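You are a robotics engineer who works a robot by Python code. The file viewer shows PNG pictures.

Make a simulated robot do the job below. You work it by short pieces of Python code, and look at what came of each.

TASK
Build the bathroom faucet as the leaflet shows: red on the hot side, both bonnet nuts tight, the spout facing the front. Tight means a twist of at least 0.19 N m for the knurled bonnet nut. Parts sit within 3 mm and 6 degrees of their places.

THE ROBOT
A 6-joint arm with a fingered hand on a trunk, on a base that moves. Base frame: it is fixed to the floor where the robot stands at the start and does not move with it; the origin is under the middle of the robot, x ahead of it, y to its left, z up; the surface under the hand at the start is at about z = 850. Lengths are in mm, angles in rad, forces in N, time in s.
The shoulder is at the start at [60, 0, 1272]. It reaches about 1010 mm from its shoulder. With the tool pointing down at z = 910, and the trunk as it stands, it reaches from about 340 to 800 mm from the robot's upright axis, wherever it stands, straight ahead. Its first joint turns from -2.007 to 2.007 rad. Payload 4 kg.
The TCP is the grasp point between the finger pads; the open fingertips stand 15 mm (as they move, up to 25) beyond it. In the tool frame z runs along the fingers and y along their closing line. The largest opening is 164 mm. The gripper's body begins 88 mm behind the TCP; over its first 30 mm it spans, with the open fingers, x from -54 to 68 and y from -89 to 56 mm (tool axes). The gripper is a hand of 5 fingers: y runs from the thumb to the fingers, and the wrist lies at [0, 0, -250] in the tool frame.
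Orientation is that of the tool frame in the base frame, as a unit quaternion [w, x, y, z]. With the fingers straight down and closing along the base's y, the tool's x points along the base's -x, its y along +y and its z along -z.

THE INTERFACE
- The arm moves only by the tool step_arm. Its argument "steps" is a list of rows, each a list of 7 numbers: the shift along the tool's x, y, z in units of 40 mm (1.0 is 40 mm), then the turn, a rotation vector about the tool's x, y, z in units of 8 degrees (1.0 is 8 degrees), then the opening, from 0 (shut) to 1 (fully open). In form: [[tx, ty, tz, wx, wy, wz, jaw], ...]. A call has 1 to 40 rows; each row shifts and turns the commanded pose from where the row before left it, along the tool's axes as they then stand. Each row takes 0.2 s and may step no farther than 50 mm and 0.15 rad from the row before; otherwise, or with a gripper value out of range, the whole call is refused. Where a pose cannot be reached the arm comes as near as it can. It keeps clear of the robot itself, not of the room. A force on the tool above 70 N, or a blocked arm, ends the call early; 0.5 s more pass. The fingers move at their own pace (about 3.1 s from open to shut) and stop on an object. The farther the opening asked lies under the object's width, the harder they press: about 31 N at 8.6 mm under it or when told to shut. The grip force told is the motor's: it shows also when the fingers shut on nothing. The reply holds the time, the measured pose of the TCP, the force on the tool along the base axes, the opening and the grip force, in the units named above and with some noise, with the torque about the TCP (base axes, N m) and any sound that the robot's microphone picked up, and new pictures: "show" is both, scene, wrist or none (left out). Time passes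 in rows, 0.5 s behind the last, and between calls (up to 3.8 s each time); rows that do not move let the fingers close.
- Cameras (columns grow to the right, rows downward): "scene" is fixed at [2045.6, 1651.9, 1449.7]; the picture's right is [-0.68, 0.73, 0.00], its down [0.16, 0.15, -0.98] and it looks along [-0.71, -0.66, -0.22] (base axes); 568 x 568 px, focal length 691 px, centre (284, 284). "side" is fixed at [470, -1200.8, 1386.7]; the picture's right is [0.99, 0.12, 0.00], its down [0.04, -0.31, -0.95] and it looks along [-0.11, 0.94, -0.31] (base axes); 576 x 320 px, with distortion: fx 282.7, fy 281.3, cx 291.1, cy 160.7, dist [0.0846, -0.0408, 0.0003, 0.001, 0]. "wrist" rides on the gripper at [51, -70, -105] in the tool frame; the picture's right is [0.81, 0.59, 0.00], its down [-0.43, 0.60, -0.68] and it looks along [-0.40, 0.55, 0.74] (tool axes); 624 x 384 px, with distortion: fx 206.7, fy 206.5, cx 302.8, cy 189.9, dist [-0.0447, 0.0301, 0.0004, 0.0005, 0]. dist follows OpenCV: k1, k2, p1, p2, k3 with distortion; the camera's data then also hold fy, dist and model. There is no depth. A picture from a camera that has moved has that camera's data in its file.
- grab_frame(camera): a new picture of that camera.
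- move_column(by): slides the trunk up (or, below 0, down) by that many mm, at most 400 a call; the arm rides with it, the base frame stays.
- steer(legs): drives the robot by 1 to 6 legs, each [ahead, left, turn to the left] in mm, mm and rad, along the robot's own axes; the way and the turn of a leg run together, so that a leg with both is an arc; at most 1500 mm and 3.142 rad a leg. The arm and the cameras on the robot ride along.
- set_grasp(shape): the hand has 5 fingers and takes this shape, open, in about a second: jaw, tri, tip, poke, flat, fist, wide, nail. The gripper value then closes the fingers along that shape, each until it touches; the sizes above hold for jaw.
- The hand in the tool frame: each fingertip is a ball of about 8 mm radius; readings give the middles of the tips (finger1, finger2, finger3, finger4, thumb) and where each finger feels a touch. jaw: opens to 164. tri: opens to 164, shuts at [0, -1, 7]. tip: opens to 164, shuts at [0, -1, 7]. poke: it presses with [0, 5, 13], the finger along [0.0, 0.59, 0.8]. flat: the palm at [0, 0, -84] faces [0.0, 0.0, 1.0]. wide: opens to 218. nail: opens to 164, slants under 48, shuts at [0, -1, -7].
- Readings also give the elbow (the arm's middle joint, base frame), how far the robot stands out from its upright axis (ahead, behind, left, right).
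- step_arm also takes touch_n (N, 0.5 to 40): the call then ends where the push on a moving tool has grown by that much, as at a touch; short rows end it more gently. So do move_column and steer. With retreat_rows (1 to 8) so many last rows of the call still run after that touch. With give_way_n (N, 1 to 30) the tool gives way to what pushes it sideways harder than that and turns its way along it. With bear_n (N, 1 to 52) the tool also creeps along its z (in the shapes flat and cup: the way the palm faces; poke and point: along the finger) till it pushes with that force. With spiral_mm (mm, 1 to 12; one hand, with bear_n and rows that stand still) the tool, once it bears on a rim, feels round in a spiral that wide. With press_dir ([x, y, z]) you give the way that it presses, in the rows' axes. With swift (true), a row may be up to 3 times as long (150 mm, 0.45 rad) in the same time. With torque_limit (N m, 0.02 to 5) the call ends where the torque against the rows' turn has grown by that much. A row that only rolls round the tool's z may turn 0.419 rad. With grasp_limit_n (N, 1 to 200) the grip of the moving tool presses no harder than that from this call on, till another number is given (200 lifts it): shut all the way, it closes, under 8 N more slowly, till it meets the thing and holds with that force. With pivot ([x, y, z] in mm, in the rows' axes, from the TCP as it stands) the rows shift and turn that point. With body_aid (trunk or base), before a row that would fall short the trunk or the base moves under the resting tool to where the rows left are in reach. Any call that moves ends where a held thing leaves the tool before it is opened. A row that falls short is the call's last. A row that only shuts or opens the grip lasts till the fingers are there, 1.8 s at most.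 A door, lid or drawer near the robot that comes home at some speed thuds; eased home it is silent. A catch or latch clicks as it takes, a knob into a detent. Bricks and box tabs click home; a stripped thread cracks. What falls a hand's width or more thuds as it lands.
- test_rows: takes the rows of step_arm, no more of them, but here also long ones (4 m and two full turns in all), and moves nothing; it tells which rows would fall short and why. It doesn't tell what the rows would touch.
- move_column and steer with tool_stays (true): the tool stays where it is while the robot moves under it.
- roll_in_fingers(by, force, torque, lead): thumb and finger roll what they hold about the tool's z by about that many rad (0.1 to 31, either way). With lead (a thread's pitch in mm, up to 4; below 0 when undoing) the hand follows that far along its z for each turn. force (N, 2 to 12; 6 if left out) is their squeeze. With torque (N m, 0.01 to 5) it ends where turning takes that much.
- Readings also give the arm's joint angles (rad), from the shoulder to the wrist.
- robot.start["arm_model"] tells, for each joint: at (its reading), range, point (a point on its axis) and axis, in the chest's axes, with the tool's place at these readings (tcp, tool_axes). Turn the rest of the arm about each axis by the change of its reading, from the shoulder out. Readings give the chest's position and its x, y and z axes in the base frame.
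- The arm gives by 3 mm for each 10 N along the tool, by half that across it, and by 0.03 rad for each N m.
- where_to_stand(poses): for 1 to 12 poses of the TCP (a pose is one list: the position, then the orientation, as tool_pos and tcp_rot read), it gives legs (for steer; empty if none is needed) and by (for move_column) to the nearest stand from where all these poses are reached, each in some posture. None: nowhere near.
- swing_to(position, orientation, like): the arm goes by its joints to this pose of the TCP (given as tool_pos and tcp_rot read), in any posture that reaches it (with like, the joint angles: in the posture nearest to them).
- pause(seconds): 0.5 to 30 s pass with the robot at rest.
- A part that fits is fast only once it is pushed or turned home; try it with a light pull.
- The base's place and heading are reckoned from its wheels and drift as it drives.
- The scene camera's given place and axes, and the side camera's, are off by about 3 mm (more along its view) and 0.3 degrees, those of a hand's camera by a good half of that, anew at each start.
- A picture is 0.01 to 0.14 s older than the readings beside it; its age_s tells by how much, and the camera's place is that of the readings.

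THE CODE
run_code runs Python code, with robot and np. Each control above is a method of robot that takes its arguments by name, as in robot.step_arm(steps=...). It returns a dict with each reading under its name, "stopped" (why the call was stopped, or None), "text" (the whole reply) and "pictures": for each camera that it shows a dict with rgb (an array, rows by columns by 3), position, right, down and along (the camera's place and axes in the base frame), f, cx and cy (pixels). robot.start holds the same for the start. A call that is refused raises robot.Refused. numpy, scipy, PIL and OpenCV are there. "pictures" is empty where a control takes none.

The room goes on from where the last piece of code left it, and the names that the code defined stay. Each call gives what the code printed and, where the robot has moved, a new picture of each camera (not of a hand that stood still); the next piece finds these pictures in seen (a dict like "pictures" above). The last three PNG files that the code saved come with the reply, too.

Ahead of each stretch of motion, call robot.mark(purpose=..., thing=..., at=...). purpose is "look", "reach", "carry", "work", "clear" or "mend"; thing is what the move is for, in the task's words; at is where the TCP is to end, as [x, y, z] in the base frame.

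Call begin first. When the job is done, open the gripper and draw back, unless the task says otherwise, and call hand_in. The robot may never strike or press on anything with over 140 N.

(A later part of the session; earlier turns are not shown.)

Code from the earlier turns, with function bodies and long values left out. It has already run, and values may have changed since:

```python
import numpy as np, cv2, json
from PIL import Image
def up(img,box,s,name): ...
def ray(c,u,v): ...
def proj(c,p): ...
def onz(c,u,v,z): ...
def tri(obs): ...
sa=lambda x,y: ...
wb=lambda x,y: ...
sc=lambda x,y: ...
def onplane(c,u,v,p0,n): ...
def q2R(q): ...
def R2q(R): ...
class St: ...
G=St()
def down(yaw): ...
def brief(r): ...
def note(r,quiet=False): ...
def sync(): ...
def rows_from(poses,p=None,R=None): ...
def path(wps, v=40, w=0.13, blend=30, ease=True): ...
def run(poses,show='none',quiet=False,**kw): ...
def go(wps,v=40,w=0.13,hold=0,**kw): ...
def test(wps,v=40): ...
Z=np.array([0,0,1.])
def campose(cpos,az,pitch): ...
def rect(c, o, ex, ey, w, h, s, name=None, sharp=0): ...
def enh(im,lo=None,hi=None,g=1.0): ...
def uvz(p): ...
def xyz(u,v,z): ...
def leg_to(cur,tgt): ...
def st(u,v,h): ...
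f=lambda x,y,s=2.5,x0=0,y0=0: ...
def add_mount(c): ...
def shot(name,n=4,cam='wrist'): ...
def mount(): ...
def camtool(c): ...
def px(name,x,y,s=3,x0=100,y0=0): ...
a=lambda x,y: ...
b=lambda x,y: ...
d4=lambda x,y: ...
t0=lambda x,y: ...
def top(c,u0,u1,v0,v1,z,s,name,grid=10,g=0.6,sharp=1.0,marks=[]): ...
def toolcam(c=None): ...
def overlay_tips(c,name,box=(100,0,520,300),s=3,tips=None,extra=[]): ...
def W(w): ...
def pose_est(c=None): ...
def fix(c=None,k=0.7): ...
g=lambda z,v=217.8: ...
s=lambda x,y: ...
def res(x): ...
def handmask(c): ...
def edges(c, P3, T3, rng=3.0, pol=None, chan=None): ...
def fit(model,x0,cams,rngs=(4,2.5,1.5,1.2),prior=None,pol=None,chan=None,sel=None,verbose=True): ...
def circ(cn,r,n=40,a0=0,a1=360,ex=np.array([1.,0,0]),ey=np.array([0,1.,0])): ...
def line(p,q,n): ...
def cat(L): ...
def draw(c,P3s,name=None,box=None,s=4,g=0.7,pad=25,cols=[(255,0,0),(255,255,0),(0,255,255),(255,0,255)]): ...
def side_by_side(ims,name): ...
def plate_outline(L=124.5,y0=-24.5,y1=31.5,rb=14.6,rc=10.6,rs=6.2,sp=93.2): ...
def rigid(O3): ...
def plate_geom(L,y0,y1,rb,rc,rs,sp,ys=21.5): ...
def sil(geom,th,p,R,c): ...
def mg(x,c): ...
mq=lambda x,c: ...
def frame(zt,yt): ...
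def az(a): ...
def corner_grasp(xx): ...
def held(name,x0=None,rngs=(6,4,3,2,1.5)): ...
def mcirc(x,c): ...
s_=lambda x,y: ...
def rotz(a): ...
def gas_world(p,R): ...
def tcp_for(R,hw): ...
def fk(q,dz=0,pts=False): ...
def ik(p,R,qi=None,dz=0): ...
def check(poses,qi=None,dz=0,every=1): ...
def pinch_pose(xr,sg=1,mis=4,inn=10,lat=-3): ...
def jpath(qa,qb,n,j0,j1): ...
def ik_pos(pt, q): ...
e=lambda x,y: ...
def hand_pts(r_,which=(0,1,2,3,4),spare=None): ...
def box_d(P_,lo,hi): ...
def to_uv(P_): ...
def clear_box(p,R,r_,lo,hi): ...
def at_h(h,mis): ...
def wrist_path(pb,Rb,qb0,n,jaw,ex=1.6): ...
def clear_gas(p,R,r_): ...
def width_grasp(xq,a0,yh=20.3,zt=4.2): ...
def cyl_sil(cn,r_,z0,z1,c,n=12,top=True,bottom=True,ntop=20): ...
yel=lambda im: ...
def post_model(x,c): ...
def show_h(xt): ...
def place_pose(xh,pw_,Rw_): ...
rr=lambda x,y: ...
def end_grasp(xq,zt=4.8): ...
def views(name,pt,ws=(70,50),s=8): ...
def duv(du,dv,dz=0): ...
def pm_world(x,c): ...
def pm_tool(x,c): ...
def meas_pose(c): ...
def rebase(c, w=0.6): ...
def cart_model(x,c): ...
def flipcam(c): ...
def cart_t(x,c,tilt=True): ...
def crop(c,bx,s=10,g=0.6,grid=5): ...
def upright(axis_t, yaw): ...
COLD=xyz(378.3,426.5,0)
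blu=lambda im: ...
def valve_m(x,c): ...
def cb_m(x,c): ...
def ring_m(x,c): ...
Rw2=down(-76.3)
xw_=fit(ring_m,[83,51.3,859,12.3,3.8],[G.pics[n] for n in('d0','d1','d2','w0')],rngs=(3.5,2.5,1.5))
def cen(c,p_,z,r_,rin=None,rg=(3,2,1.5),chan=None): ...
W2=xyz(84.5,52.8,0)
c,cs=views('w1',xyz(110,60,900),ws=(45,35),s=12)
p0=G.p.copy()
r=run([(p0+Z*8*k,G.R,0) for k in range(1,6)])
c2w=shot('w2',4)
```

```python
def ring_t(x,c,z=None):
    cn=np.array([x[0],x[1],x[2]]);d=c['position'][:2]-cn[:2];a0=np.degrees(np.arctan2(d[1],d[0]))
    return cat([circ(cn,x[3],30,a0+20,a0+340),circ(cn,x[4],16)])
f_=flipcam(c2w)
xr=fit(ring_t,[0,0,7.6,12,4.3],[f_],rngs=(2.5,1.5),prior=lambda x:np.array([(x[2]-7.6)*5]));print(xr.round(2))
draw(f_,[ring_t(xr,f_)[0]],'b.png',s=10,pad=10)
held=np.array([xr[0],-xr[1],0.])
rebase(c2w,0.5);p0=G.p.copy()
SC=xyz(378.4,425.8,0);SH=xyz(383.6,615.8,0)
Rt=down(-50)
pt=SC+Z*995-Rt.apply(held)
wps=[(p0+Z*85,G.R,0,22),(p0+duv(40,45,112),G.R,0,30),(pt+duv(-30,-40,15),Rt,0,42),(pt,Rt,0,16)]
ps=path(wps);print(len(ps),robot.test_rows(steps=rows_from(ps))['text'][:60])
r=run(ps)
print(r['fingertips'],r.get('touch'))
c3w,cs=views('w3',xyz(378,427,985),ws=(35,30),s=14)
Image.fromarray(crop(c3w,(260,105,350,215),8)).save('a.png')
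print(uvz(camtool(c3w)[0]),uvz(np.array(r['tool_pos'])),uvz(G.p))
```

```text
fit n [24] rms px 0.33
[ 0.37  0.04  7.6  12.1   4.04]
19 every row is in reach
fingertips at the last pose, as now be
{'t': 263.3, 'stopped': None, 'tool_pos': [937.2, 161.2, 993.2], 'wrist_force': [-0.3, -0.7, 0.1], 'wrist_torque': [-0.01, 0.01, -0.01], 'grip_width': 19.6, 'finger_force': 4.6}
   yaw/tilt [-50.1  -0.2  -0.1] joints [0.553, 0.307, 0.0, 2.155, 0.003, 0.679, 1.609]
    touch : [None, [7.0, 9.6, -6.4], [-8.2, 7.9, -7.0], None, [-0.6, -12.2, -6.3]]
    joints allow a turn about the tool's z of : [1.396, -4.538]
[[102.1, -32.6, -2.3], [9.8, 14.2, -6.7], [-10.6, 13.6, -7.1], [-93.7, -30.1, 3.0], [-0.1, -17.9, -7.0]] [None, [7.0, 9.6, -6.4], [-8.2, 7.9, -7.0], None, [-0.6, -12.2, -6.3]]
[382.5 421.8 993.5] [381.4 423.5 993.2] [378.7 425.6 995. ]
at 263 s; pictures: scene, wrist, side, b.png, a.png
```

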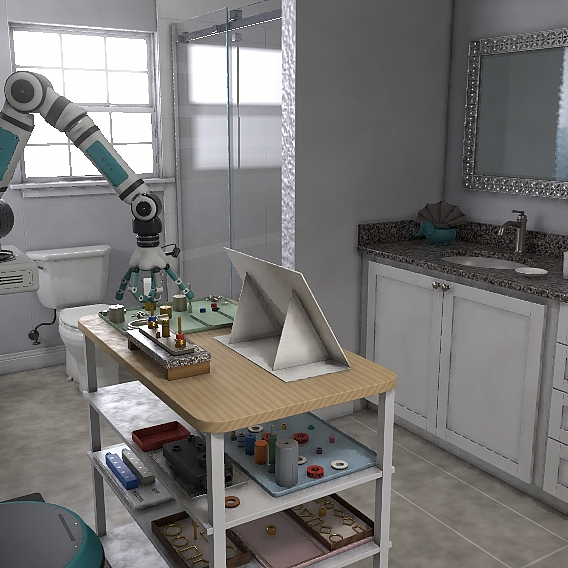

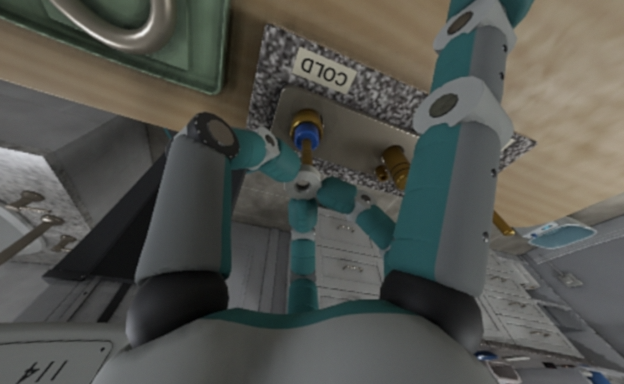

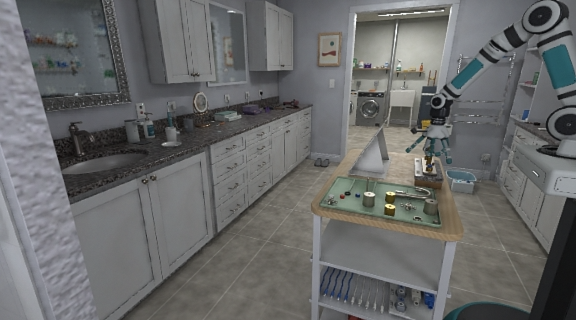

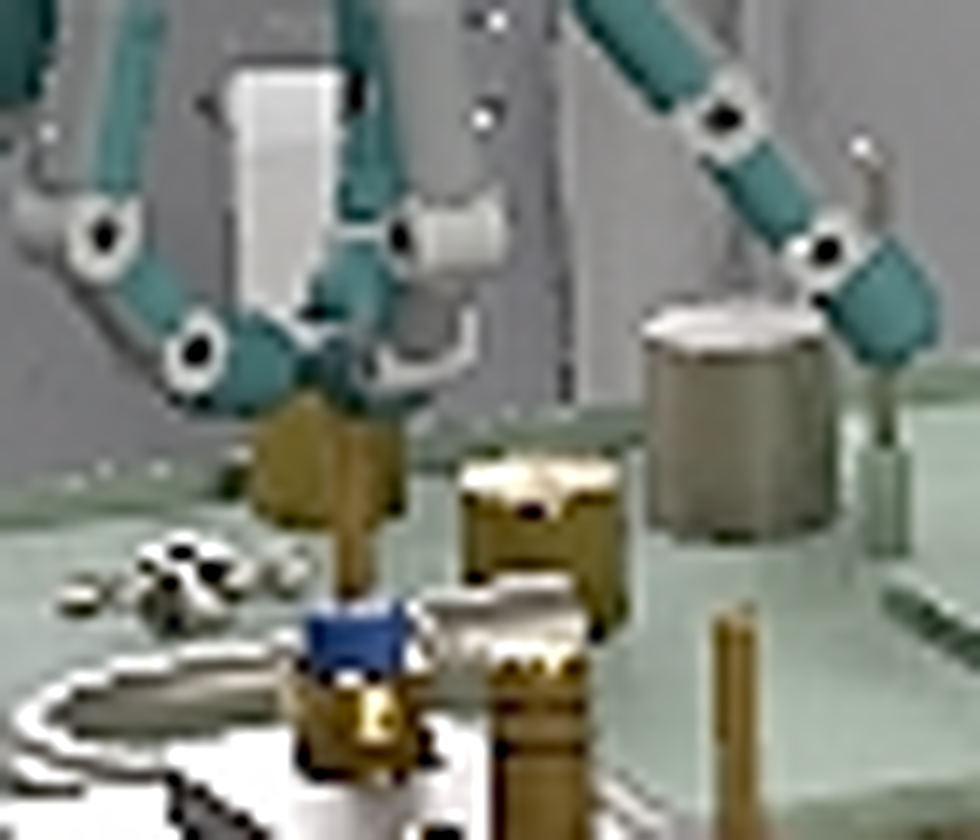

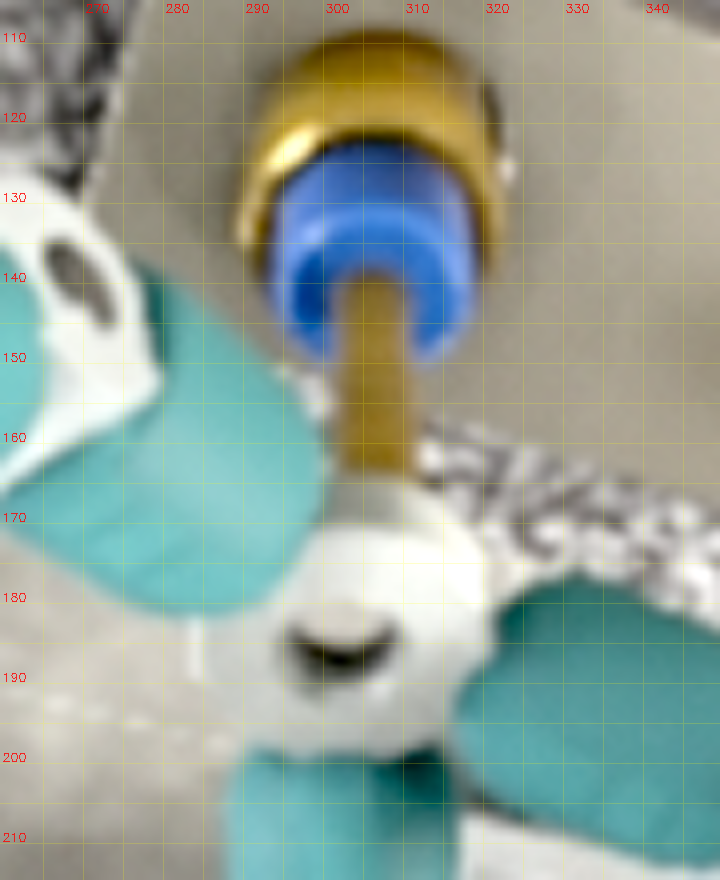

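```python
def seat_w(x,c):
    # world model: x = u,v, body top z, body r, stem r, valve r
    cn=xyz(x[0],x[1],0);d=c['position'][:2]-cn[:2];a0=np.degrees(np.arctan2(d[1],d[0]))
    L=[circ(cn+Z*914.3,x[5],14,a0-70,a0+70),circ(cn+Z*x[2],x[3],10,a0+85,a0+150),circ(cn+Z*x[2],x[3],10,a0-150,a0-85),
       circ(cn+Z*936.7,x[3]+0.3,12,a0-70,a0+70),cyl_sil(cn,x[4],x[2]+14,x[2]+26,c,n=8,top=False,bottom=False),cyl_sil(cn,x[5],922,934,c,n=6,top=False,bottom=False)]
    return cat(L)
def avgcam(c,r=None):
    d=dict(c);d['position']=c['position']+0.5*(np.array(c['tp'])-camtool(c)[0]);return d
for nm in ['w3','c5','c4']:
    k=avgcam(G.pics[nm])
    xs=fit(seat_w,[378.4,425.8,947.5,10.1,3.6,13.2],[k],rngs=(2.5,1.5,1.2));print(nm,xs.round(2),uvz(camtool(k)[0]))
    if nm=='w3': draw(k,[seat_w(xs,k)[0]],'a.png',s=12,pad=10);xs0=xs;k0=k
```

```text
fit n [61] rms px 0.38
w3 [376.87 424.4  949.97   9.77   3.11  11.5 ] [381.9 422.6 993.4]
fit n [44] rms px 0.39
c5 [380.19 426.5  948.78   9.26   3.46  12.25] [378.3 425.2 978.6]
code72:3: RuntimeWarning: invalid value encountered in arccos
  d=c['position'][:2]-cn[:2];D=np.linalg.norm(d);a0=np.degrees(np.arctan2(d[1],d[0]));da=np.degrees(np.arccos(min(1,r_/D)));L=[]
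fit n [38] rms px 0.41
c4 [ 379.81  427.33  949.17    9.13 1372.26   12.38] [378.6 425.9 980.5]
at 263 s; pictures: a.png
```

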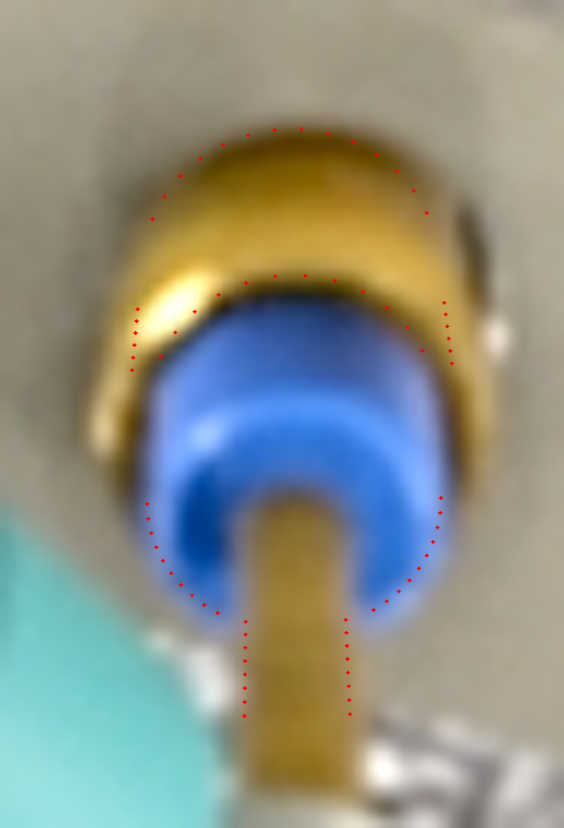

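```python
SC=xyz(378.5,425.4,0)
G.p=camtool(k0)[0].copy()
pt=SC-G.R.apply(held)
robot.mark(purpose='carry',thing='white washer',at=[float(x) for x in pt+Z*951])
r=go([(pt+Z*993,G.R,0,2.5),(pt+Z*985,G.R,0,2),(pt+Z*979,G.R,0,3)],touch_n=1.5)
print(r['fingertips'],r.get('touch'))
c4w,cs=views('w4',xyz(378,427,985),ws=(35,30),s=14)
Image.fromarray(crop(c4w,(260,105,350,215),8)).save('a.png')
print(uvz(camtool(c4w)[0]),uvz(np.array(r['tool_pos'])),uvz(G.p))
```

```text
{'t': 265.6, 'stopped': None, 'tool_pos': [934.0, 167.2, 980.6], 'wrist_force': [0.4, -0.1, -0.6], 'wrist_torque': [0.02, 0.0, 0.02], 'grip_width': 19.6, 'finger_force': 5.1}
   yaw/tilt [-50.1  -0.2  -0.1] joints [0.555, 0.351, 0.0, 2.14, 0.003, 0.653, 1.607]
    touch : [None, [6.2, 8.4, -7.2], [-7.4, 7.7, -7.1], None, [-0.9, -11.7, -6.1]]
    joints allow a turn about the tool's z of : [1.396, -4.538]
[[102.1, -32.6, -2.3], [9.8, 14.2, -6.7], [-10.6, 13.6, -7.1], [-93.7, -30.1, 3.0], [-0.1, -17.9, -7.0]] [None, [6.2, 8.4, -7.2], [-7.4, 7.7, -7.1], None, [-0.9, -11.7, -6.1]]
[377.2 428.1 980.1] [376.8 428.5 980.6] [378.8 425.2 979. ]
at 266 s; pictures: scene, wrist, side, b.png, a.png
```

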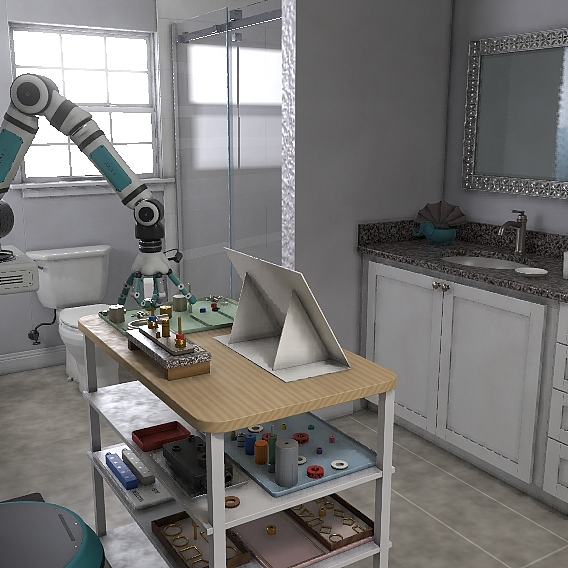

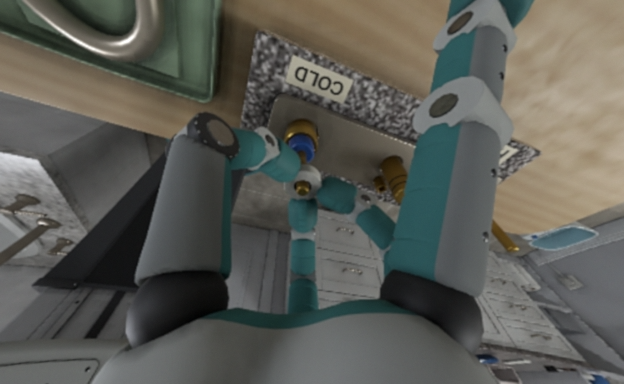

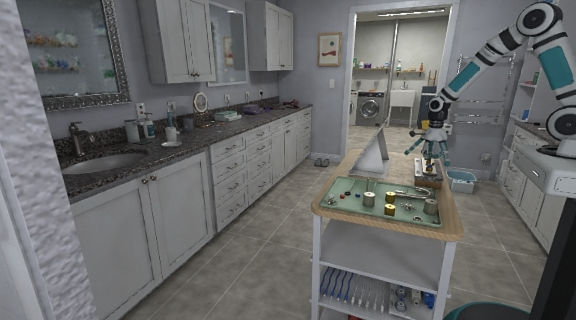

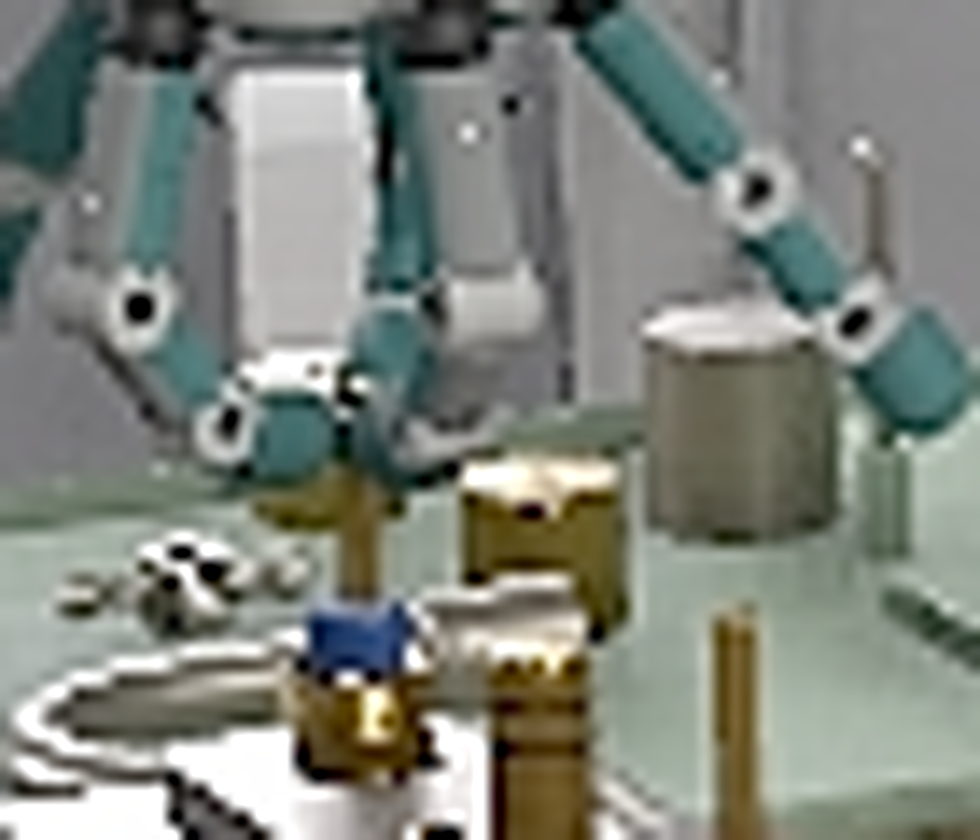

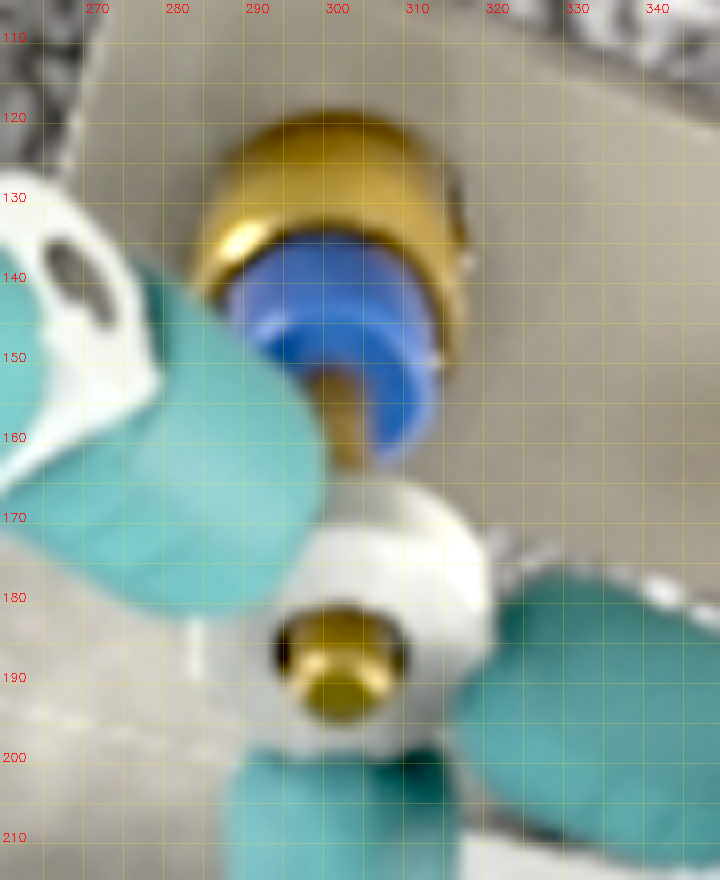

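```python
p0=G.p+duv(0.8,-1.4,0)
r=go([(p0-Z*22,G.R,0,6),(p0-Z*32,G.R,0,2.5)],touch_n=1.5)
print(uvz(np.array(r['tool_pos'])))
Rk=down(-50);G.R=Rk
robot.mark(purpose='clear',thing='white washer',at=[float(x) for x in G.p+Z*50])
r=run([(G.p,G.R,W(36))],grasp_limit_n=200)
c5w,cs=views('w5',xyz(378,427,965),ws=(35,30),s=14)
Image.fromarray(crop(c5w,(250,125,360,245),8)).save('a.png')
print(uvz(camtool(c5w)[0]),uvz(np.array(r['tool_pos'])),uvz(G.p))
```

```text
{'t': 267.9, 'stopped': None, 'tool_pos': [932.9, 165.7, 948.9], 'wrist_force': [0.1, 0.2, 1.1], 'wrist_torque': [0.03, 0.01, 0.0], 'grip_width': 19.8, 'finger_force': 4.7}
   yaw/tilt [-50.1  -0.2  -0.1] joints [0.552, 0.419, 0.0, 2.149, 0.003, 0.576, 1.609]
    touch : [None, [6.8, 9.3, -7.8], [-7.2, 9.3, -6.5], None, [0.4, -12.1, -7.6]]
    joints allow a turn about the tool's z of : [1.396, -4.538]
[376.1 426.8 948.9]
{'t': 269.4, 'stopped': None, 'tool_pos': [932.7, 165.7, 948.7], 'wrist_force': [0.8, 0.8, -0.3], 'wrist_torque': [-0.03, 0.01, -0.01], 'grip_width': 36.1, 'finger_force': 0.2}
   yaw/tilt [-50.1  -0.2  -0.1] joints [0.552, 0.419, 0.0, 2.149, 0.003, 0.576, 1.609]
    mean force : [0.24, 0.13, 0.25]
    joints allow a turn about the tool's z of : [1.396, -4.538]
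[378.3 425.3 947.8] [375.9 426.8 948.7] [379.6 423.8 947. ]
at 269 s; pictures: scene, wrist, side, b.png, a.png
```

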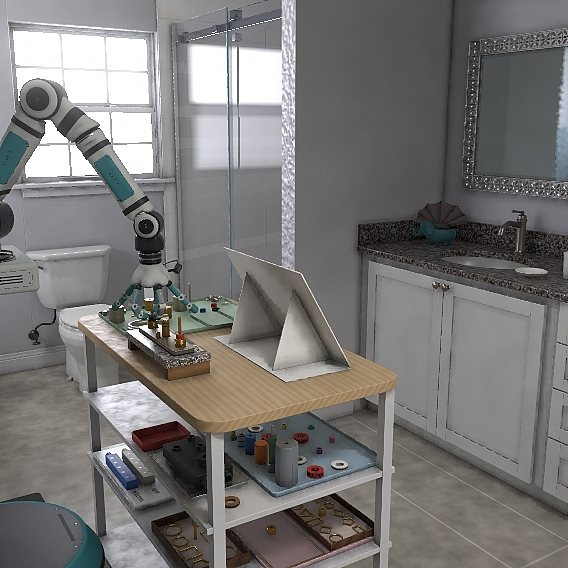

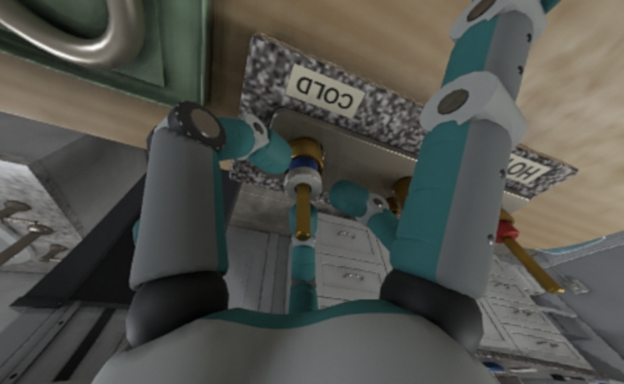

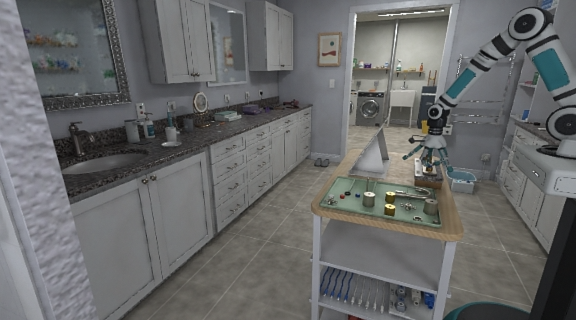

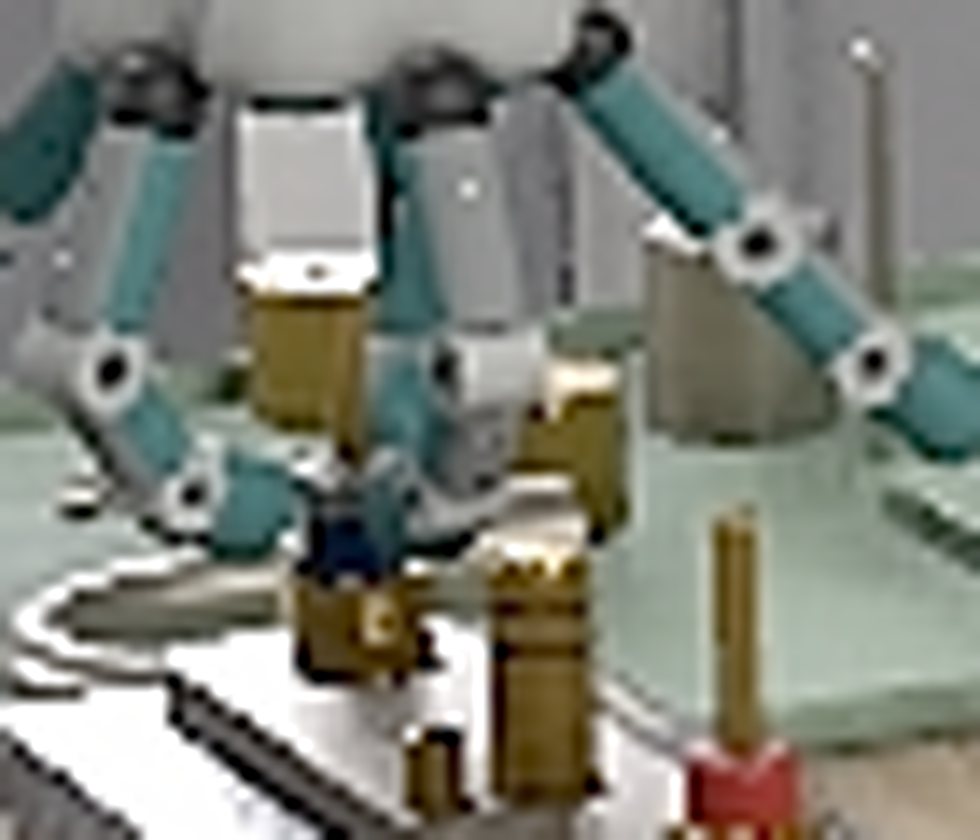

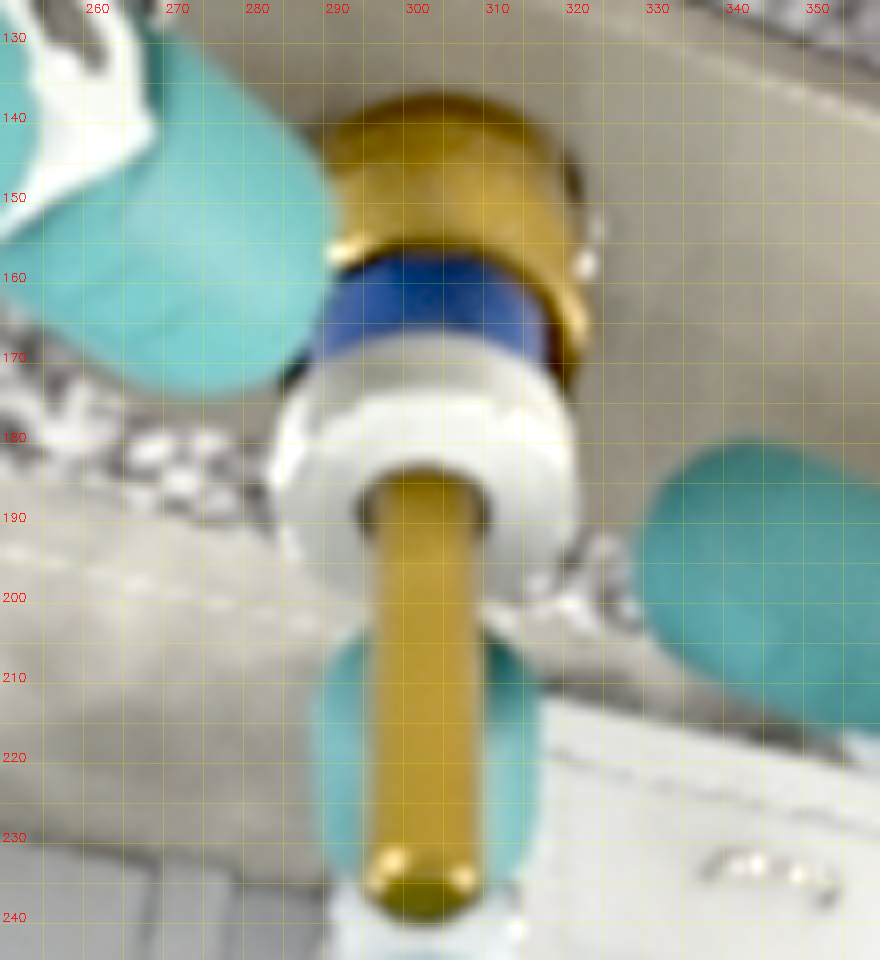

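```python
G.p=xyz(377.5,425.8,948.2)
def quat(R): x,y,z,w=R.as_quat();return [float(w),float(x),float(y),float(z)]
def pose7(p,R): return [float(x) for x in p]+quat(R)
Rw1=down(-29.3);W1=xyz(-10.5,105,0)
for dz in (0,40,70,100,130):
    # lowering the trunk by dz is the same as a target dz higher
    t=robot.test_rows(steps=rows_from([(G.p+Z*60,G.R,0.2),(W1+Z*(990+dz),Rw1,0.2),(W1+Z*(915+dz),Rw1,0.2),(W1+Z*(850+dz),Rw1,0.2)]))
    print(dz,t['text'][:330].replace('\n',' | '))
print(robot.where_to_stand(poses=[pose7(W1+Z*850,Rw1),pose7(W1+Z*985,Rw1),pose7(SH+Z*1010,Rw1),pose7(xyz(-6,42,865),Rw1)])['text'])
```

```text
0 would fall short: row 4 (row 4: the arm is stretched; short by 11.0 mm and 0.0 rad; another posture of the arm reaches the last pose; with body_aid the robot looks for a place from which the rows are in reach) | fingertips at the last pose, as now bent (base frame): [[366.0, -25.0, 857.0], [475.0, -22.0, 857.0], [501.0, -37.0, 857
40 would fall short: row 2 (row 2: joint 5 at its end (1 is at the shoulder); short by 5.0 mm and 0.0 rad; another posture of the arm reaches the last pose; with body_aid the robot looks for a place from which the rows are in reach) | fingertips at the last pose, as now bent (base frame): [[366.0, -25.0, 897.0], [475.0, -22.0, 897.0]
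70 would fall short: row 2, 3 (row 2: joint 5 at its end (1 is at the shoulder); short by 13.0 mm and 0.017 rad; another posture of the arm reaches the last pose; with body_aid the robot looks for a place from which the rows are in reach) | fingertips at the last pose, as now bent (base frame): [[366.0, -25.0, 927.0], [475.0, -22.0, 
100 would fall short: row 2, 3 (row 2: joint 5 at its end (1 is at the shoulder); short by 30.0 mm and 0.017 rad; another posture of the arm reaches the last pose; with body_aid the robot looks for a place from which the rows are in reach) | fingertips at the last pose, as now bent (base frame): [[366.0, -25.0, 957.0], [475.0, -22.0, 
130 would fall short: row 2, 3 (row 2: joint 5 at its end (1 is at the shoulder); short by 46.0 mm and 0.035 rad; another posture of the arm reaches the last pose; with body_aid the robot looks for a place from which the rows are in reach) | fingertips at the last pose, as now bent (base frame): [[366.0, -25.0, 987.0], [475.0, -22.0, 
legs: None
by: None
at 269 s; pictures: scene, wrist, side
```

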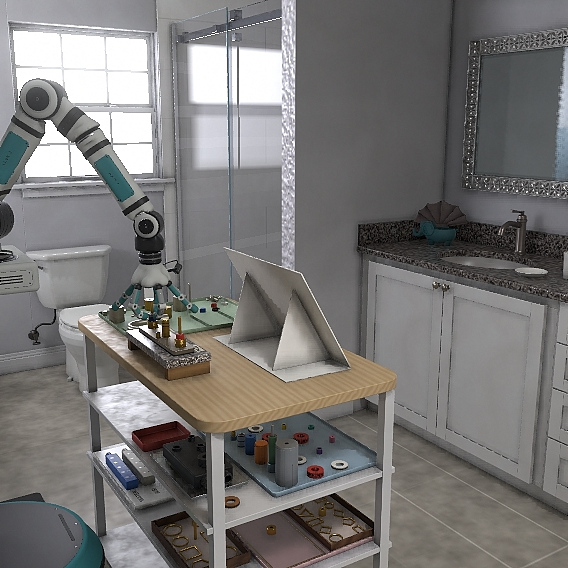

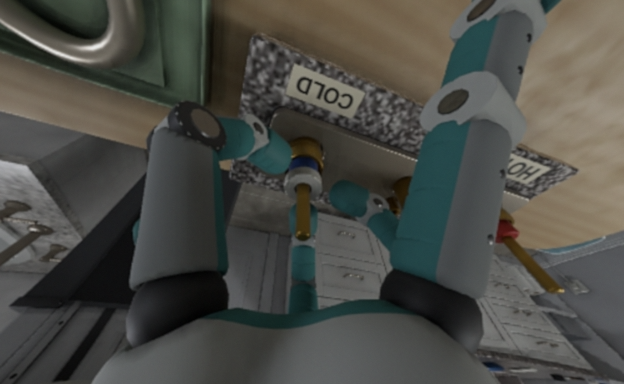

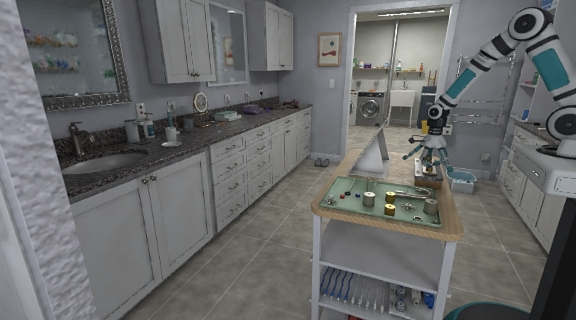

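```python
p0=G.p.copy()
robot.mark(purpose='reach',thing='white washer',at=[float(x) for x in W1+Z*854])
wps=[(p0+Z*56,G.R,W(35),22),(xyz(330,370,1010),down(-46),W(35),35),(xyz(30,135,985),Rw1,W(35),42),(W1+Z*970,Rw1,W(35),22)]
ps=path(wps);print(len(ps),robot.test_rows(steps=rows_from(ps))['text'][:60])
r=run(ps,quiet=True)
r=note(robot.move_column(by=-55));G.p=G.p-Z*55
c=shot('x0',4);k=avgcam(c)
up(enh(c['rgbf'],g=0.7),(0,0,624,384),2,'a.png')
top(k,-70,70,30,170,862,6,'b.png')
x=cen(k,(-10.5,105),861.5,12.1,3.8);print(x.round(2))
print(uvz(camtool(c)[0]),uvz(np.array(r['tool_pos'])),uvz(G.p))
```

```text
18 every row is in reach
fingertips at the last pose, as now be
{'t': 275.5, 'stopped': None, 'tool_pos': [476.8, -46.9, 914.9], 'wrist_force': [0.8, -0.6, 1.1], 'wrist_torque': [-0.01, -0.04, -0.04], 'grip_width': 36.0, 'finger_force': 0.0}
   yaw/tilt [-29.5   0.2  -0.1] joints [-0.138, 1.286, 0.0, 0.501, 0.0, 1.349, 1.944]
[-11.67 105.12  11.78   3.  ]
[-12.3 106.4 914.7] [-13.3 108.2 914.9] [-10.5 105.  915. ]
at 275 s; pictures: scene, wrist, side, a.png, b.png
```

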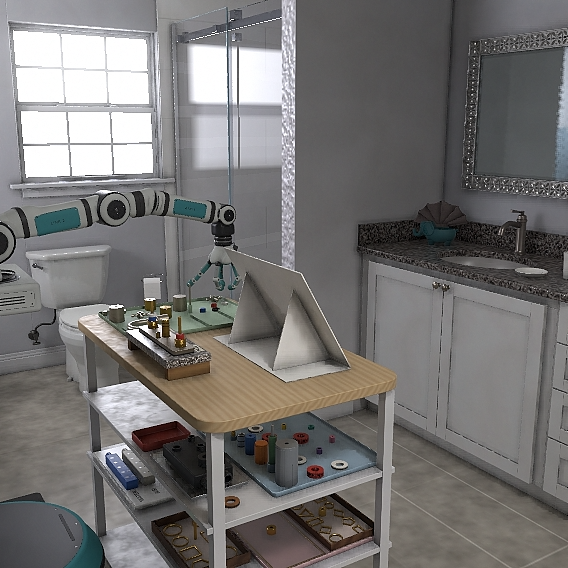

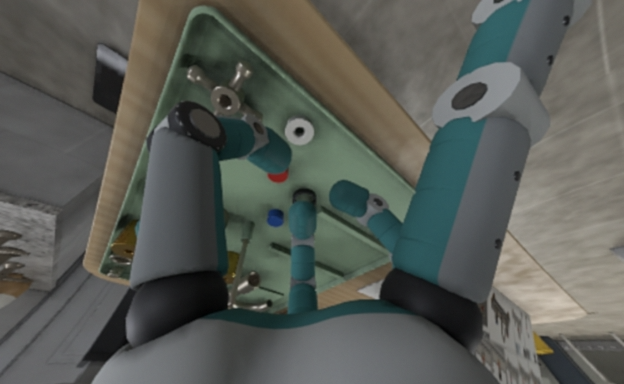

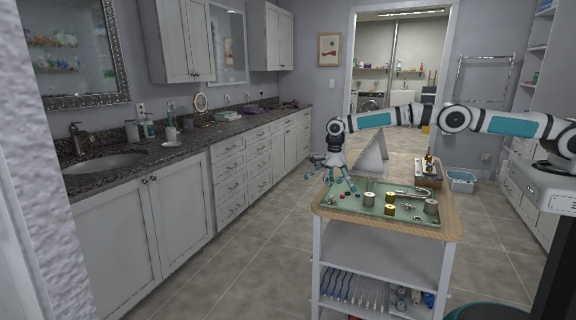

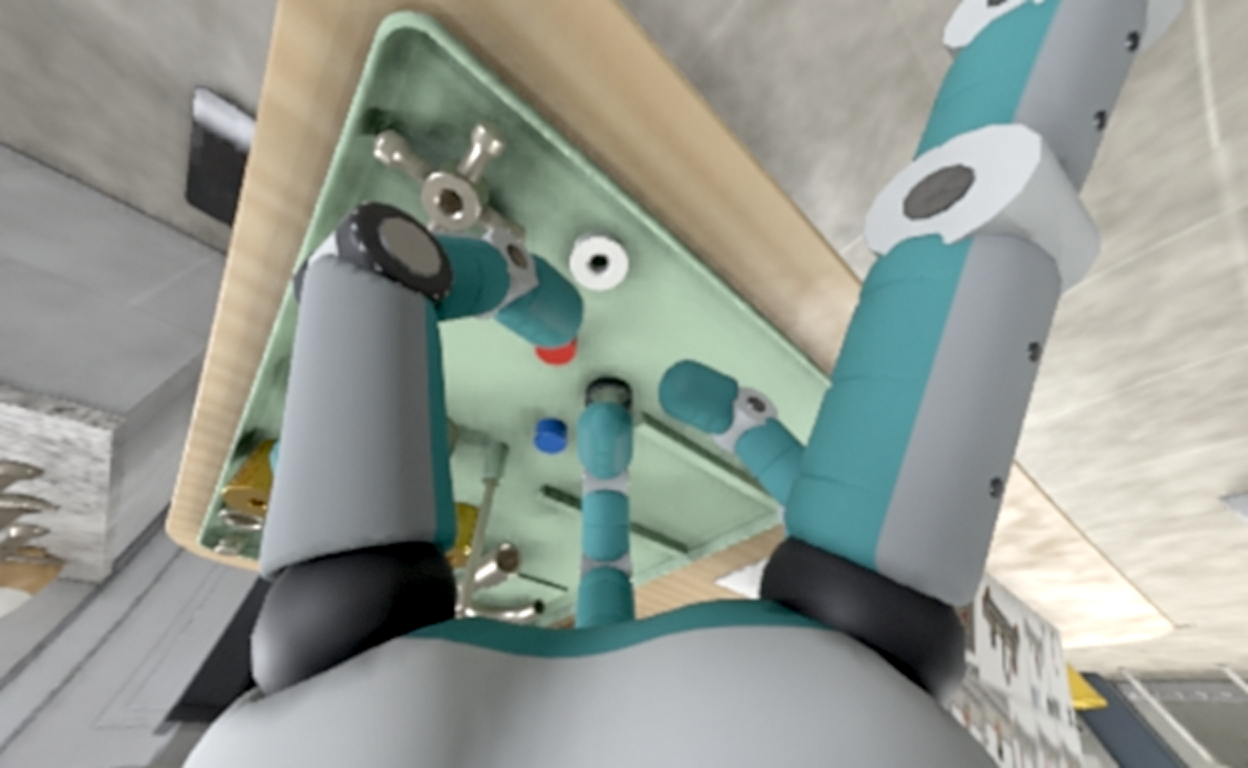

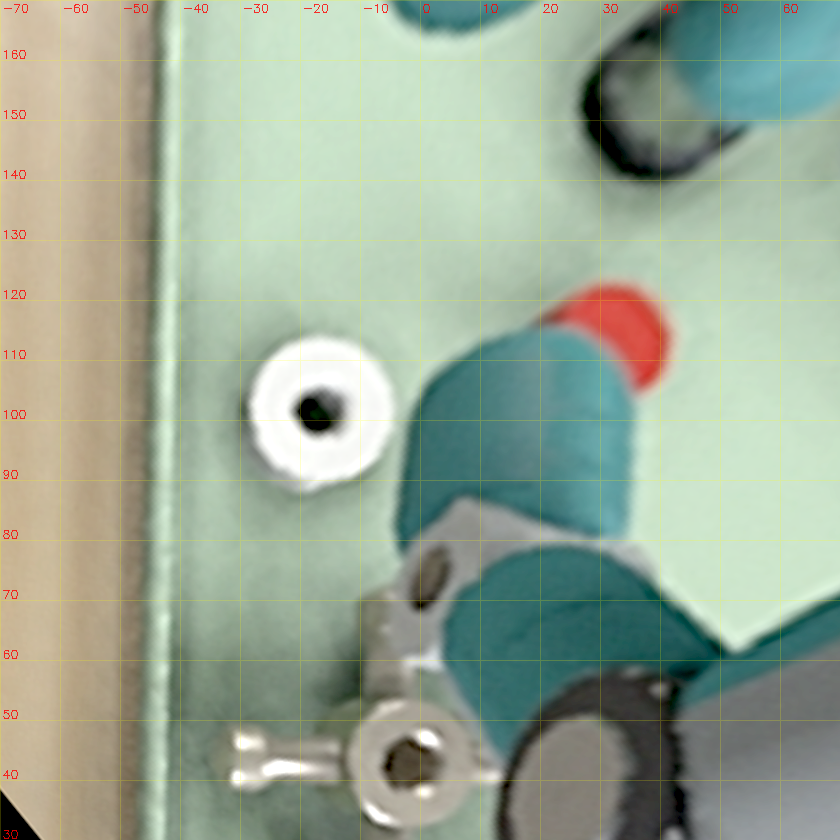

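```python
print(cen(k,(-16.5,101.5),861.5,12.1,3.8).round(2))
for n in('d0','d1'): print(n,cen(avgcam(G.pics[n]),(-13.5,103),861.5,12.1,3.8,rg=(2,1.5)).round(2))
xw_=fit(ring_m,[-15,102.3,862,12.1,3.8],[k,avgcam(G.pics['d0']),avgcam(G.pics['d1'])],rngs=(2.5,1.5));print(xw_.round(2))
G.p=camtool(k)[0].copy()
for u_ in(-16,-19,-22):
    t=robot.test_rows(steps=rows_from([(xyz(u_,102,880),Rw1,0.2),(xyz(u_,102,851),Rw1,0.2)]));print(u_,t['text'][:120])
```

```text
[-16.26 101.71  12.14   3.71]
d0 [-15.42 100.24  12.36   3.2 ]
d1 [-16.15 100.98  12.1    3.52]
fit n [42, 41, 42] rms px 0.43
[-16.2  101.37 861.6   12.18   3.69]
-16 every row is in reach
fingertips at the last pose, as now bent (base frame): [[356.0, -29.0, 862.0], [470.0, -27.0, 858.
-19 every row is in reach
fingertips at the last pose, as now bent (base frame): [[353.0, -28.0, 862.0], [467.0, -26.0, 858.
-22 would fall short: row 1 (row 1: joint 5 at its end (1 is at the shoulder); short by 6.0 mm and 0.0 rad; no clear posture
at 275 s; pictures: scene, wrist, side
```

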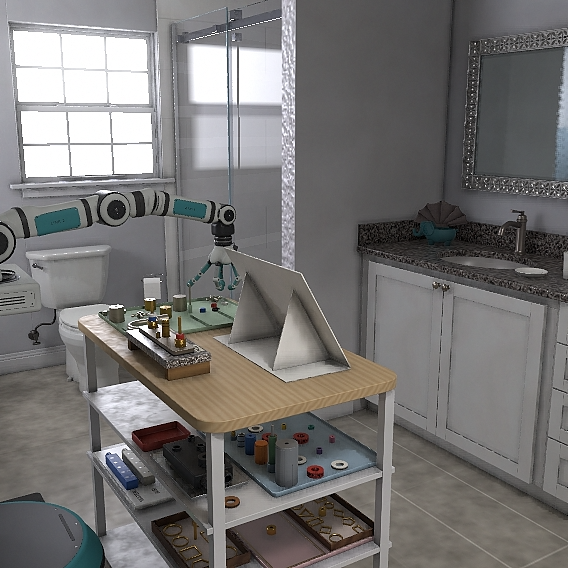

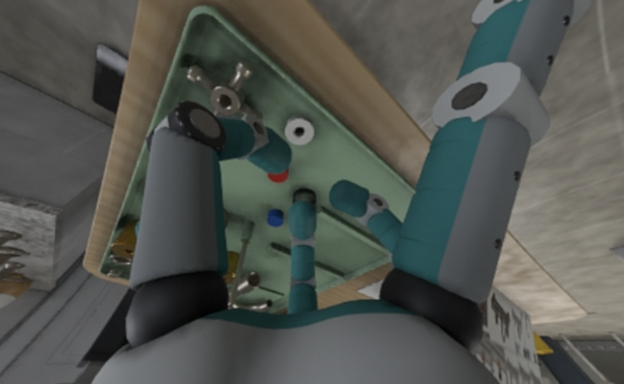

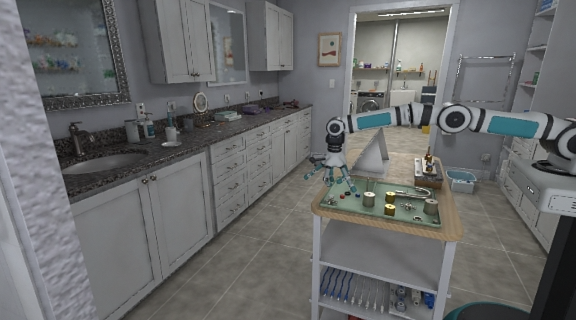

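```python
W1=xyz(-16.2,101.4,0);Rw1=down(-28.3)
robot.mark(purpose='reach',thing='white washer',at=[float(x) for x in W1+Z*854])
r=go([(W1+Z*880,Rw1,W(35),14),(W1+Z*868,Rw1,W(35),8)],quiet=True)
c=shot('x1',3);f_=flipcam(c);zt=0.5*(camtool(c)[0][2]+r['tool_pos'][2])
xr=fit(ring_t,[0,0,861.6-zt,12.1,3.8],[f_],rngs=(4,2.5,1.5),prior=lambda x:np.array([(x[2]-861.6+zt)*5]));print(xr.round(2),zt)
draw(f_,[ring_t(xr,f_)[0]],'a.png',s=8,pad=30)
print(uvz(camtool(c)[0]),uvz(np.array(r['tool_pos'])),uvz(G.p))
```

```text
fit n [39] rms px 0.34
[-1.36 -0.95 -6.83 12.16  3.77] 868.429303258812
[-15.2 100.8 868.6] [-18.  102.5 868.3] [-16.2 101.4 868. ]
at 277 s; pictures: scene, wrist, side, a.png
```

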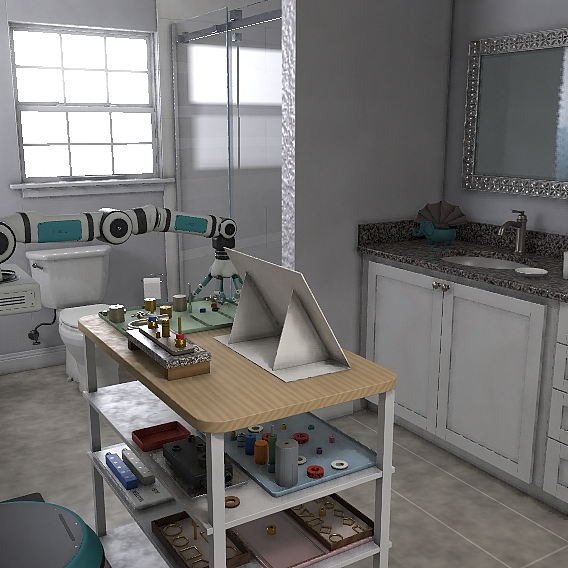

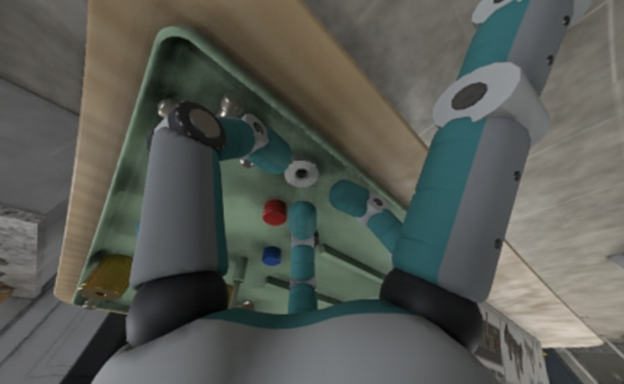

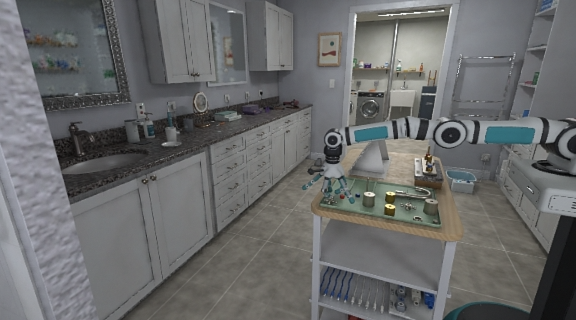

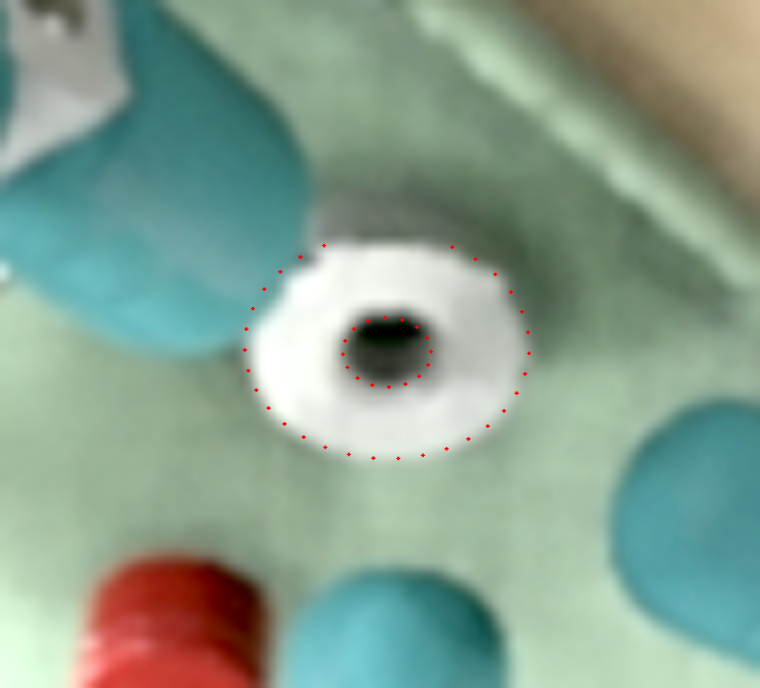

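```python
p0=G.p+G.R.apply([-1.0,0.7,0])
r=go([(p0-Z*8,G.R,W(35),4),(p0-Z*18,G.R,W(35),3)],touch_n=3)
print(r['fingertips'],r.get('touch'))
G.R=Rw1
if r['stopped'] and r['tool_pos'][2]<856.5:
    p0=G.p.copy()
    r=run([(p0,G.R,0)]*3,grasp_limit_n=5,bear_n=3)
    print(r['fingertips'],r.get('touch'))
    robot.mark(purpose='carry',thing='white washer',at=[float(x) for x in SH+Z*950])
    r=run([(p0+Z*8*k_+duv(0.5*k_,0),G.R,0) for k_ in range(1,6)])
    print(r['fingertips'],r.get('touch'))
c2x=shot('x2',4)
side_by_side([crop(c2w,(260,140,350,230),7),crop(c2x,(260,140,350,230),7)],'a.png')
print(uvz(camtool(c2x)[0]),uvz(np.array(r['tool_pos'])),uvz(G.p))
```

```text
{'t': 279.0, 'stopped': "stopped in row 7: the force on the tool changed by as much as was asked; the commanded pose now lies on the row's line, as far along as the tool got", 'tool_pos': [471.7, -51.6, 855.7], 'wrist_force': [2.0, -0.8, 0.4], 'wrist_torque': [0.03, 0.06, -0.09], 'grip_width': 36.1, 'finger_force': 0.1}
   yaw/tilt [-28.7   0.1   0.3] joints [-0.145, 1.463, 0.0, 0.318, -0.003, 1.36, 1.937]
    touch : [None, [32.8, 34.9, -8.3], None, None, None]
    joints allow a turn about the tool's z of : [1.047, -4.887]
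    stopped in row 7 : the force on the tool changed by as much as was asked; the commanded pose now lies on the row's line, as far along as the tool got
[[113.5, -37.0, -10.7], [13.6, 21.2, -6.5], [-15.1, 20.9, -8.4], [-110.9, -35.7, -9.2], [-0.1, -25.6, -8.3]] [None, [32.8, 34.9, -8.3], None, None, None]
{'t': 281.3, 'stopped': None, 'tool_pos': [474.9, -53.4, 854.8], 'wrist_force': [0.6, -0.7, 3.3], 'wrist_torque': [-0.23, -0.25, 0.01], 'grip_width': 20.5, 'finger_force': 5.1}
   yaw/tilt [-28.6  -0.6  -0.1] joints [-0.143, 1.461, 0.0, 0.321, 0.007, 1.367, 1.932]
    mean force : [0.61, -0.37, 3.81]
    touch : [None, [6.5, 8.0, -7.0], [-7.9, 8.9, -6.5], [-104.6, -34.8, 2.9], [-0.3, -13.0, -7.3]]
    joints allow a turn about the tool's z of : [1.047, -4.887]
[[98.2, -32.1, 1.4], [10.4, 12.7, -7.3], [-10.0, 15.2, -8.0], [-105.1, -34.0, -3.8], [0.4, -19.0, -7.9]] [None, [6.5, 8.0, -7.0], [-7.9, 8.9, -6.5], [-104.6, -34.8, 2.9], [-0.3, -13.0, -7.3]]
{'t': 282.8, 'stopped': None, 'tool_pos': [475.1, -52.7, 893.3], 'wrist_force': [0.2, 1.2, -0.7], 'wrist_torque': [-0.03, -0.04, -0.02], 'grip_width': 20.5, 'finger_force': 4.9}
   yaw/tilt [-28.6  -0.2   0.1] joints [-0.145, 1.339, 0.0, 0.456, 0.0, 1.349, 1.936]
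    touch : [None, [6.2, 8.1, -7.8], [-7.7, 9.1, -7.0], None, [-1.5, -12.9, -7.5]]
    joints allow a turn about the tool's z of : [1.047, -4.887]
[[98.2, -32.1, 1.4], [10.4, 12.7, -7.3], [-10.0, 15.2, -8.0], [-100.4, -32.7, 0.0], [0.4, -19.0, -7.9]] [None, [6.2, 8.1, -7.8], [-7.7, 9.1, -7.0], None, [-1.5, -12.9, -7.5]]
[-12.1 100.2 894.3] [-13.5 102.1 893.3] [-14.6 102.3 895.7]
at 283 s; pictures: scene, wrist, side, a.png
```

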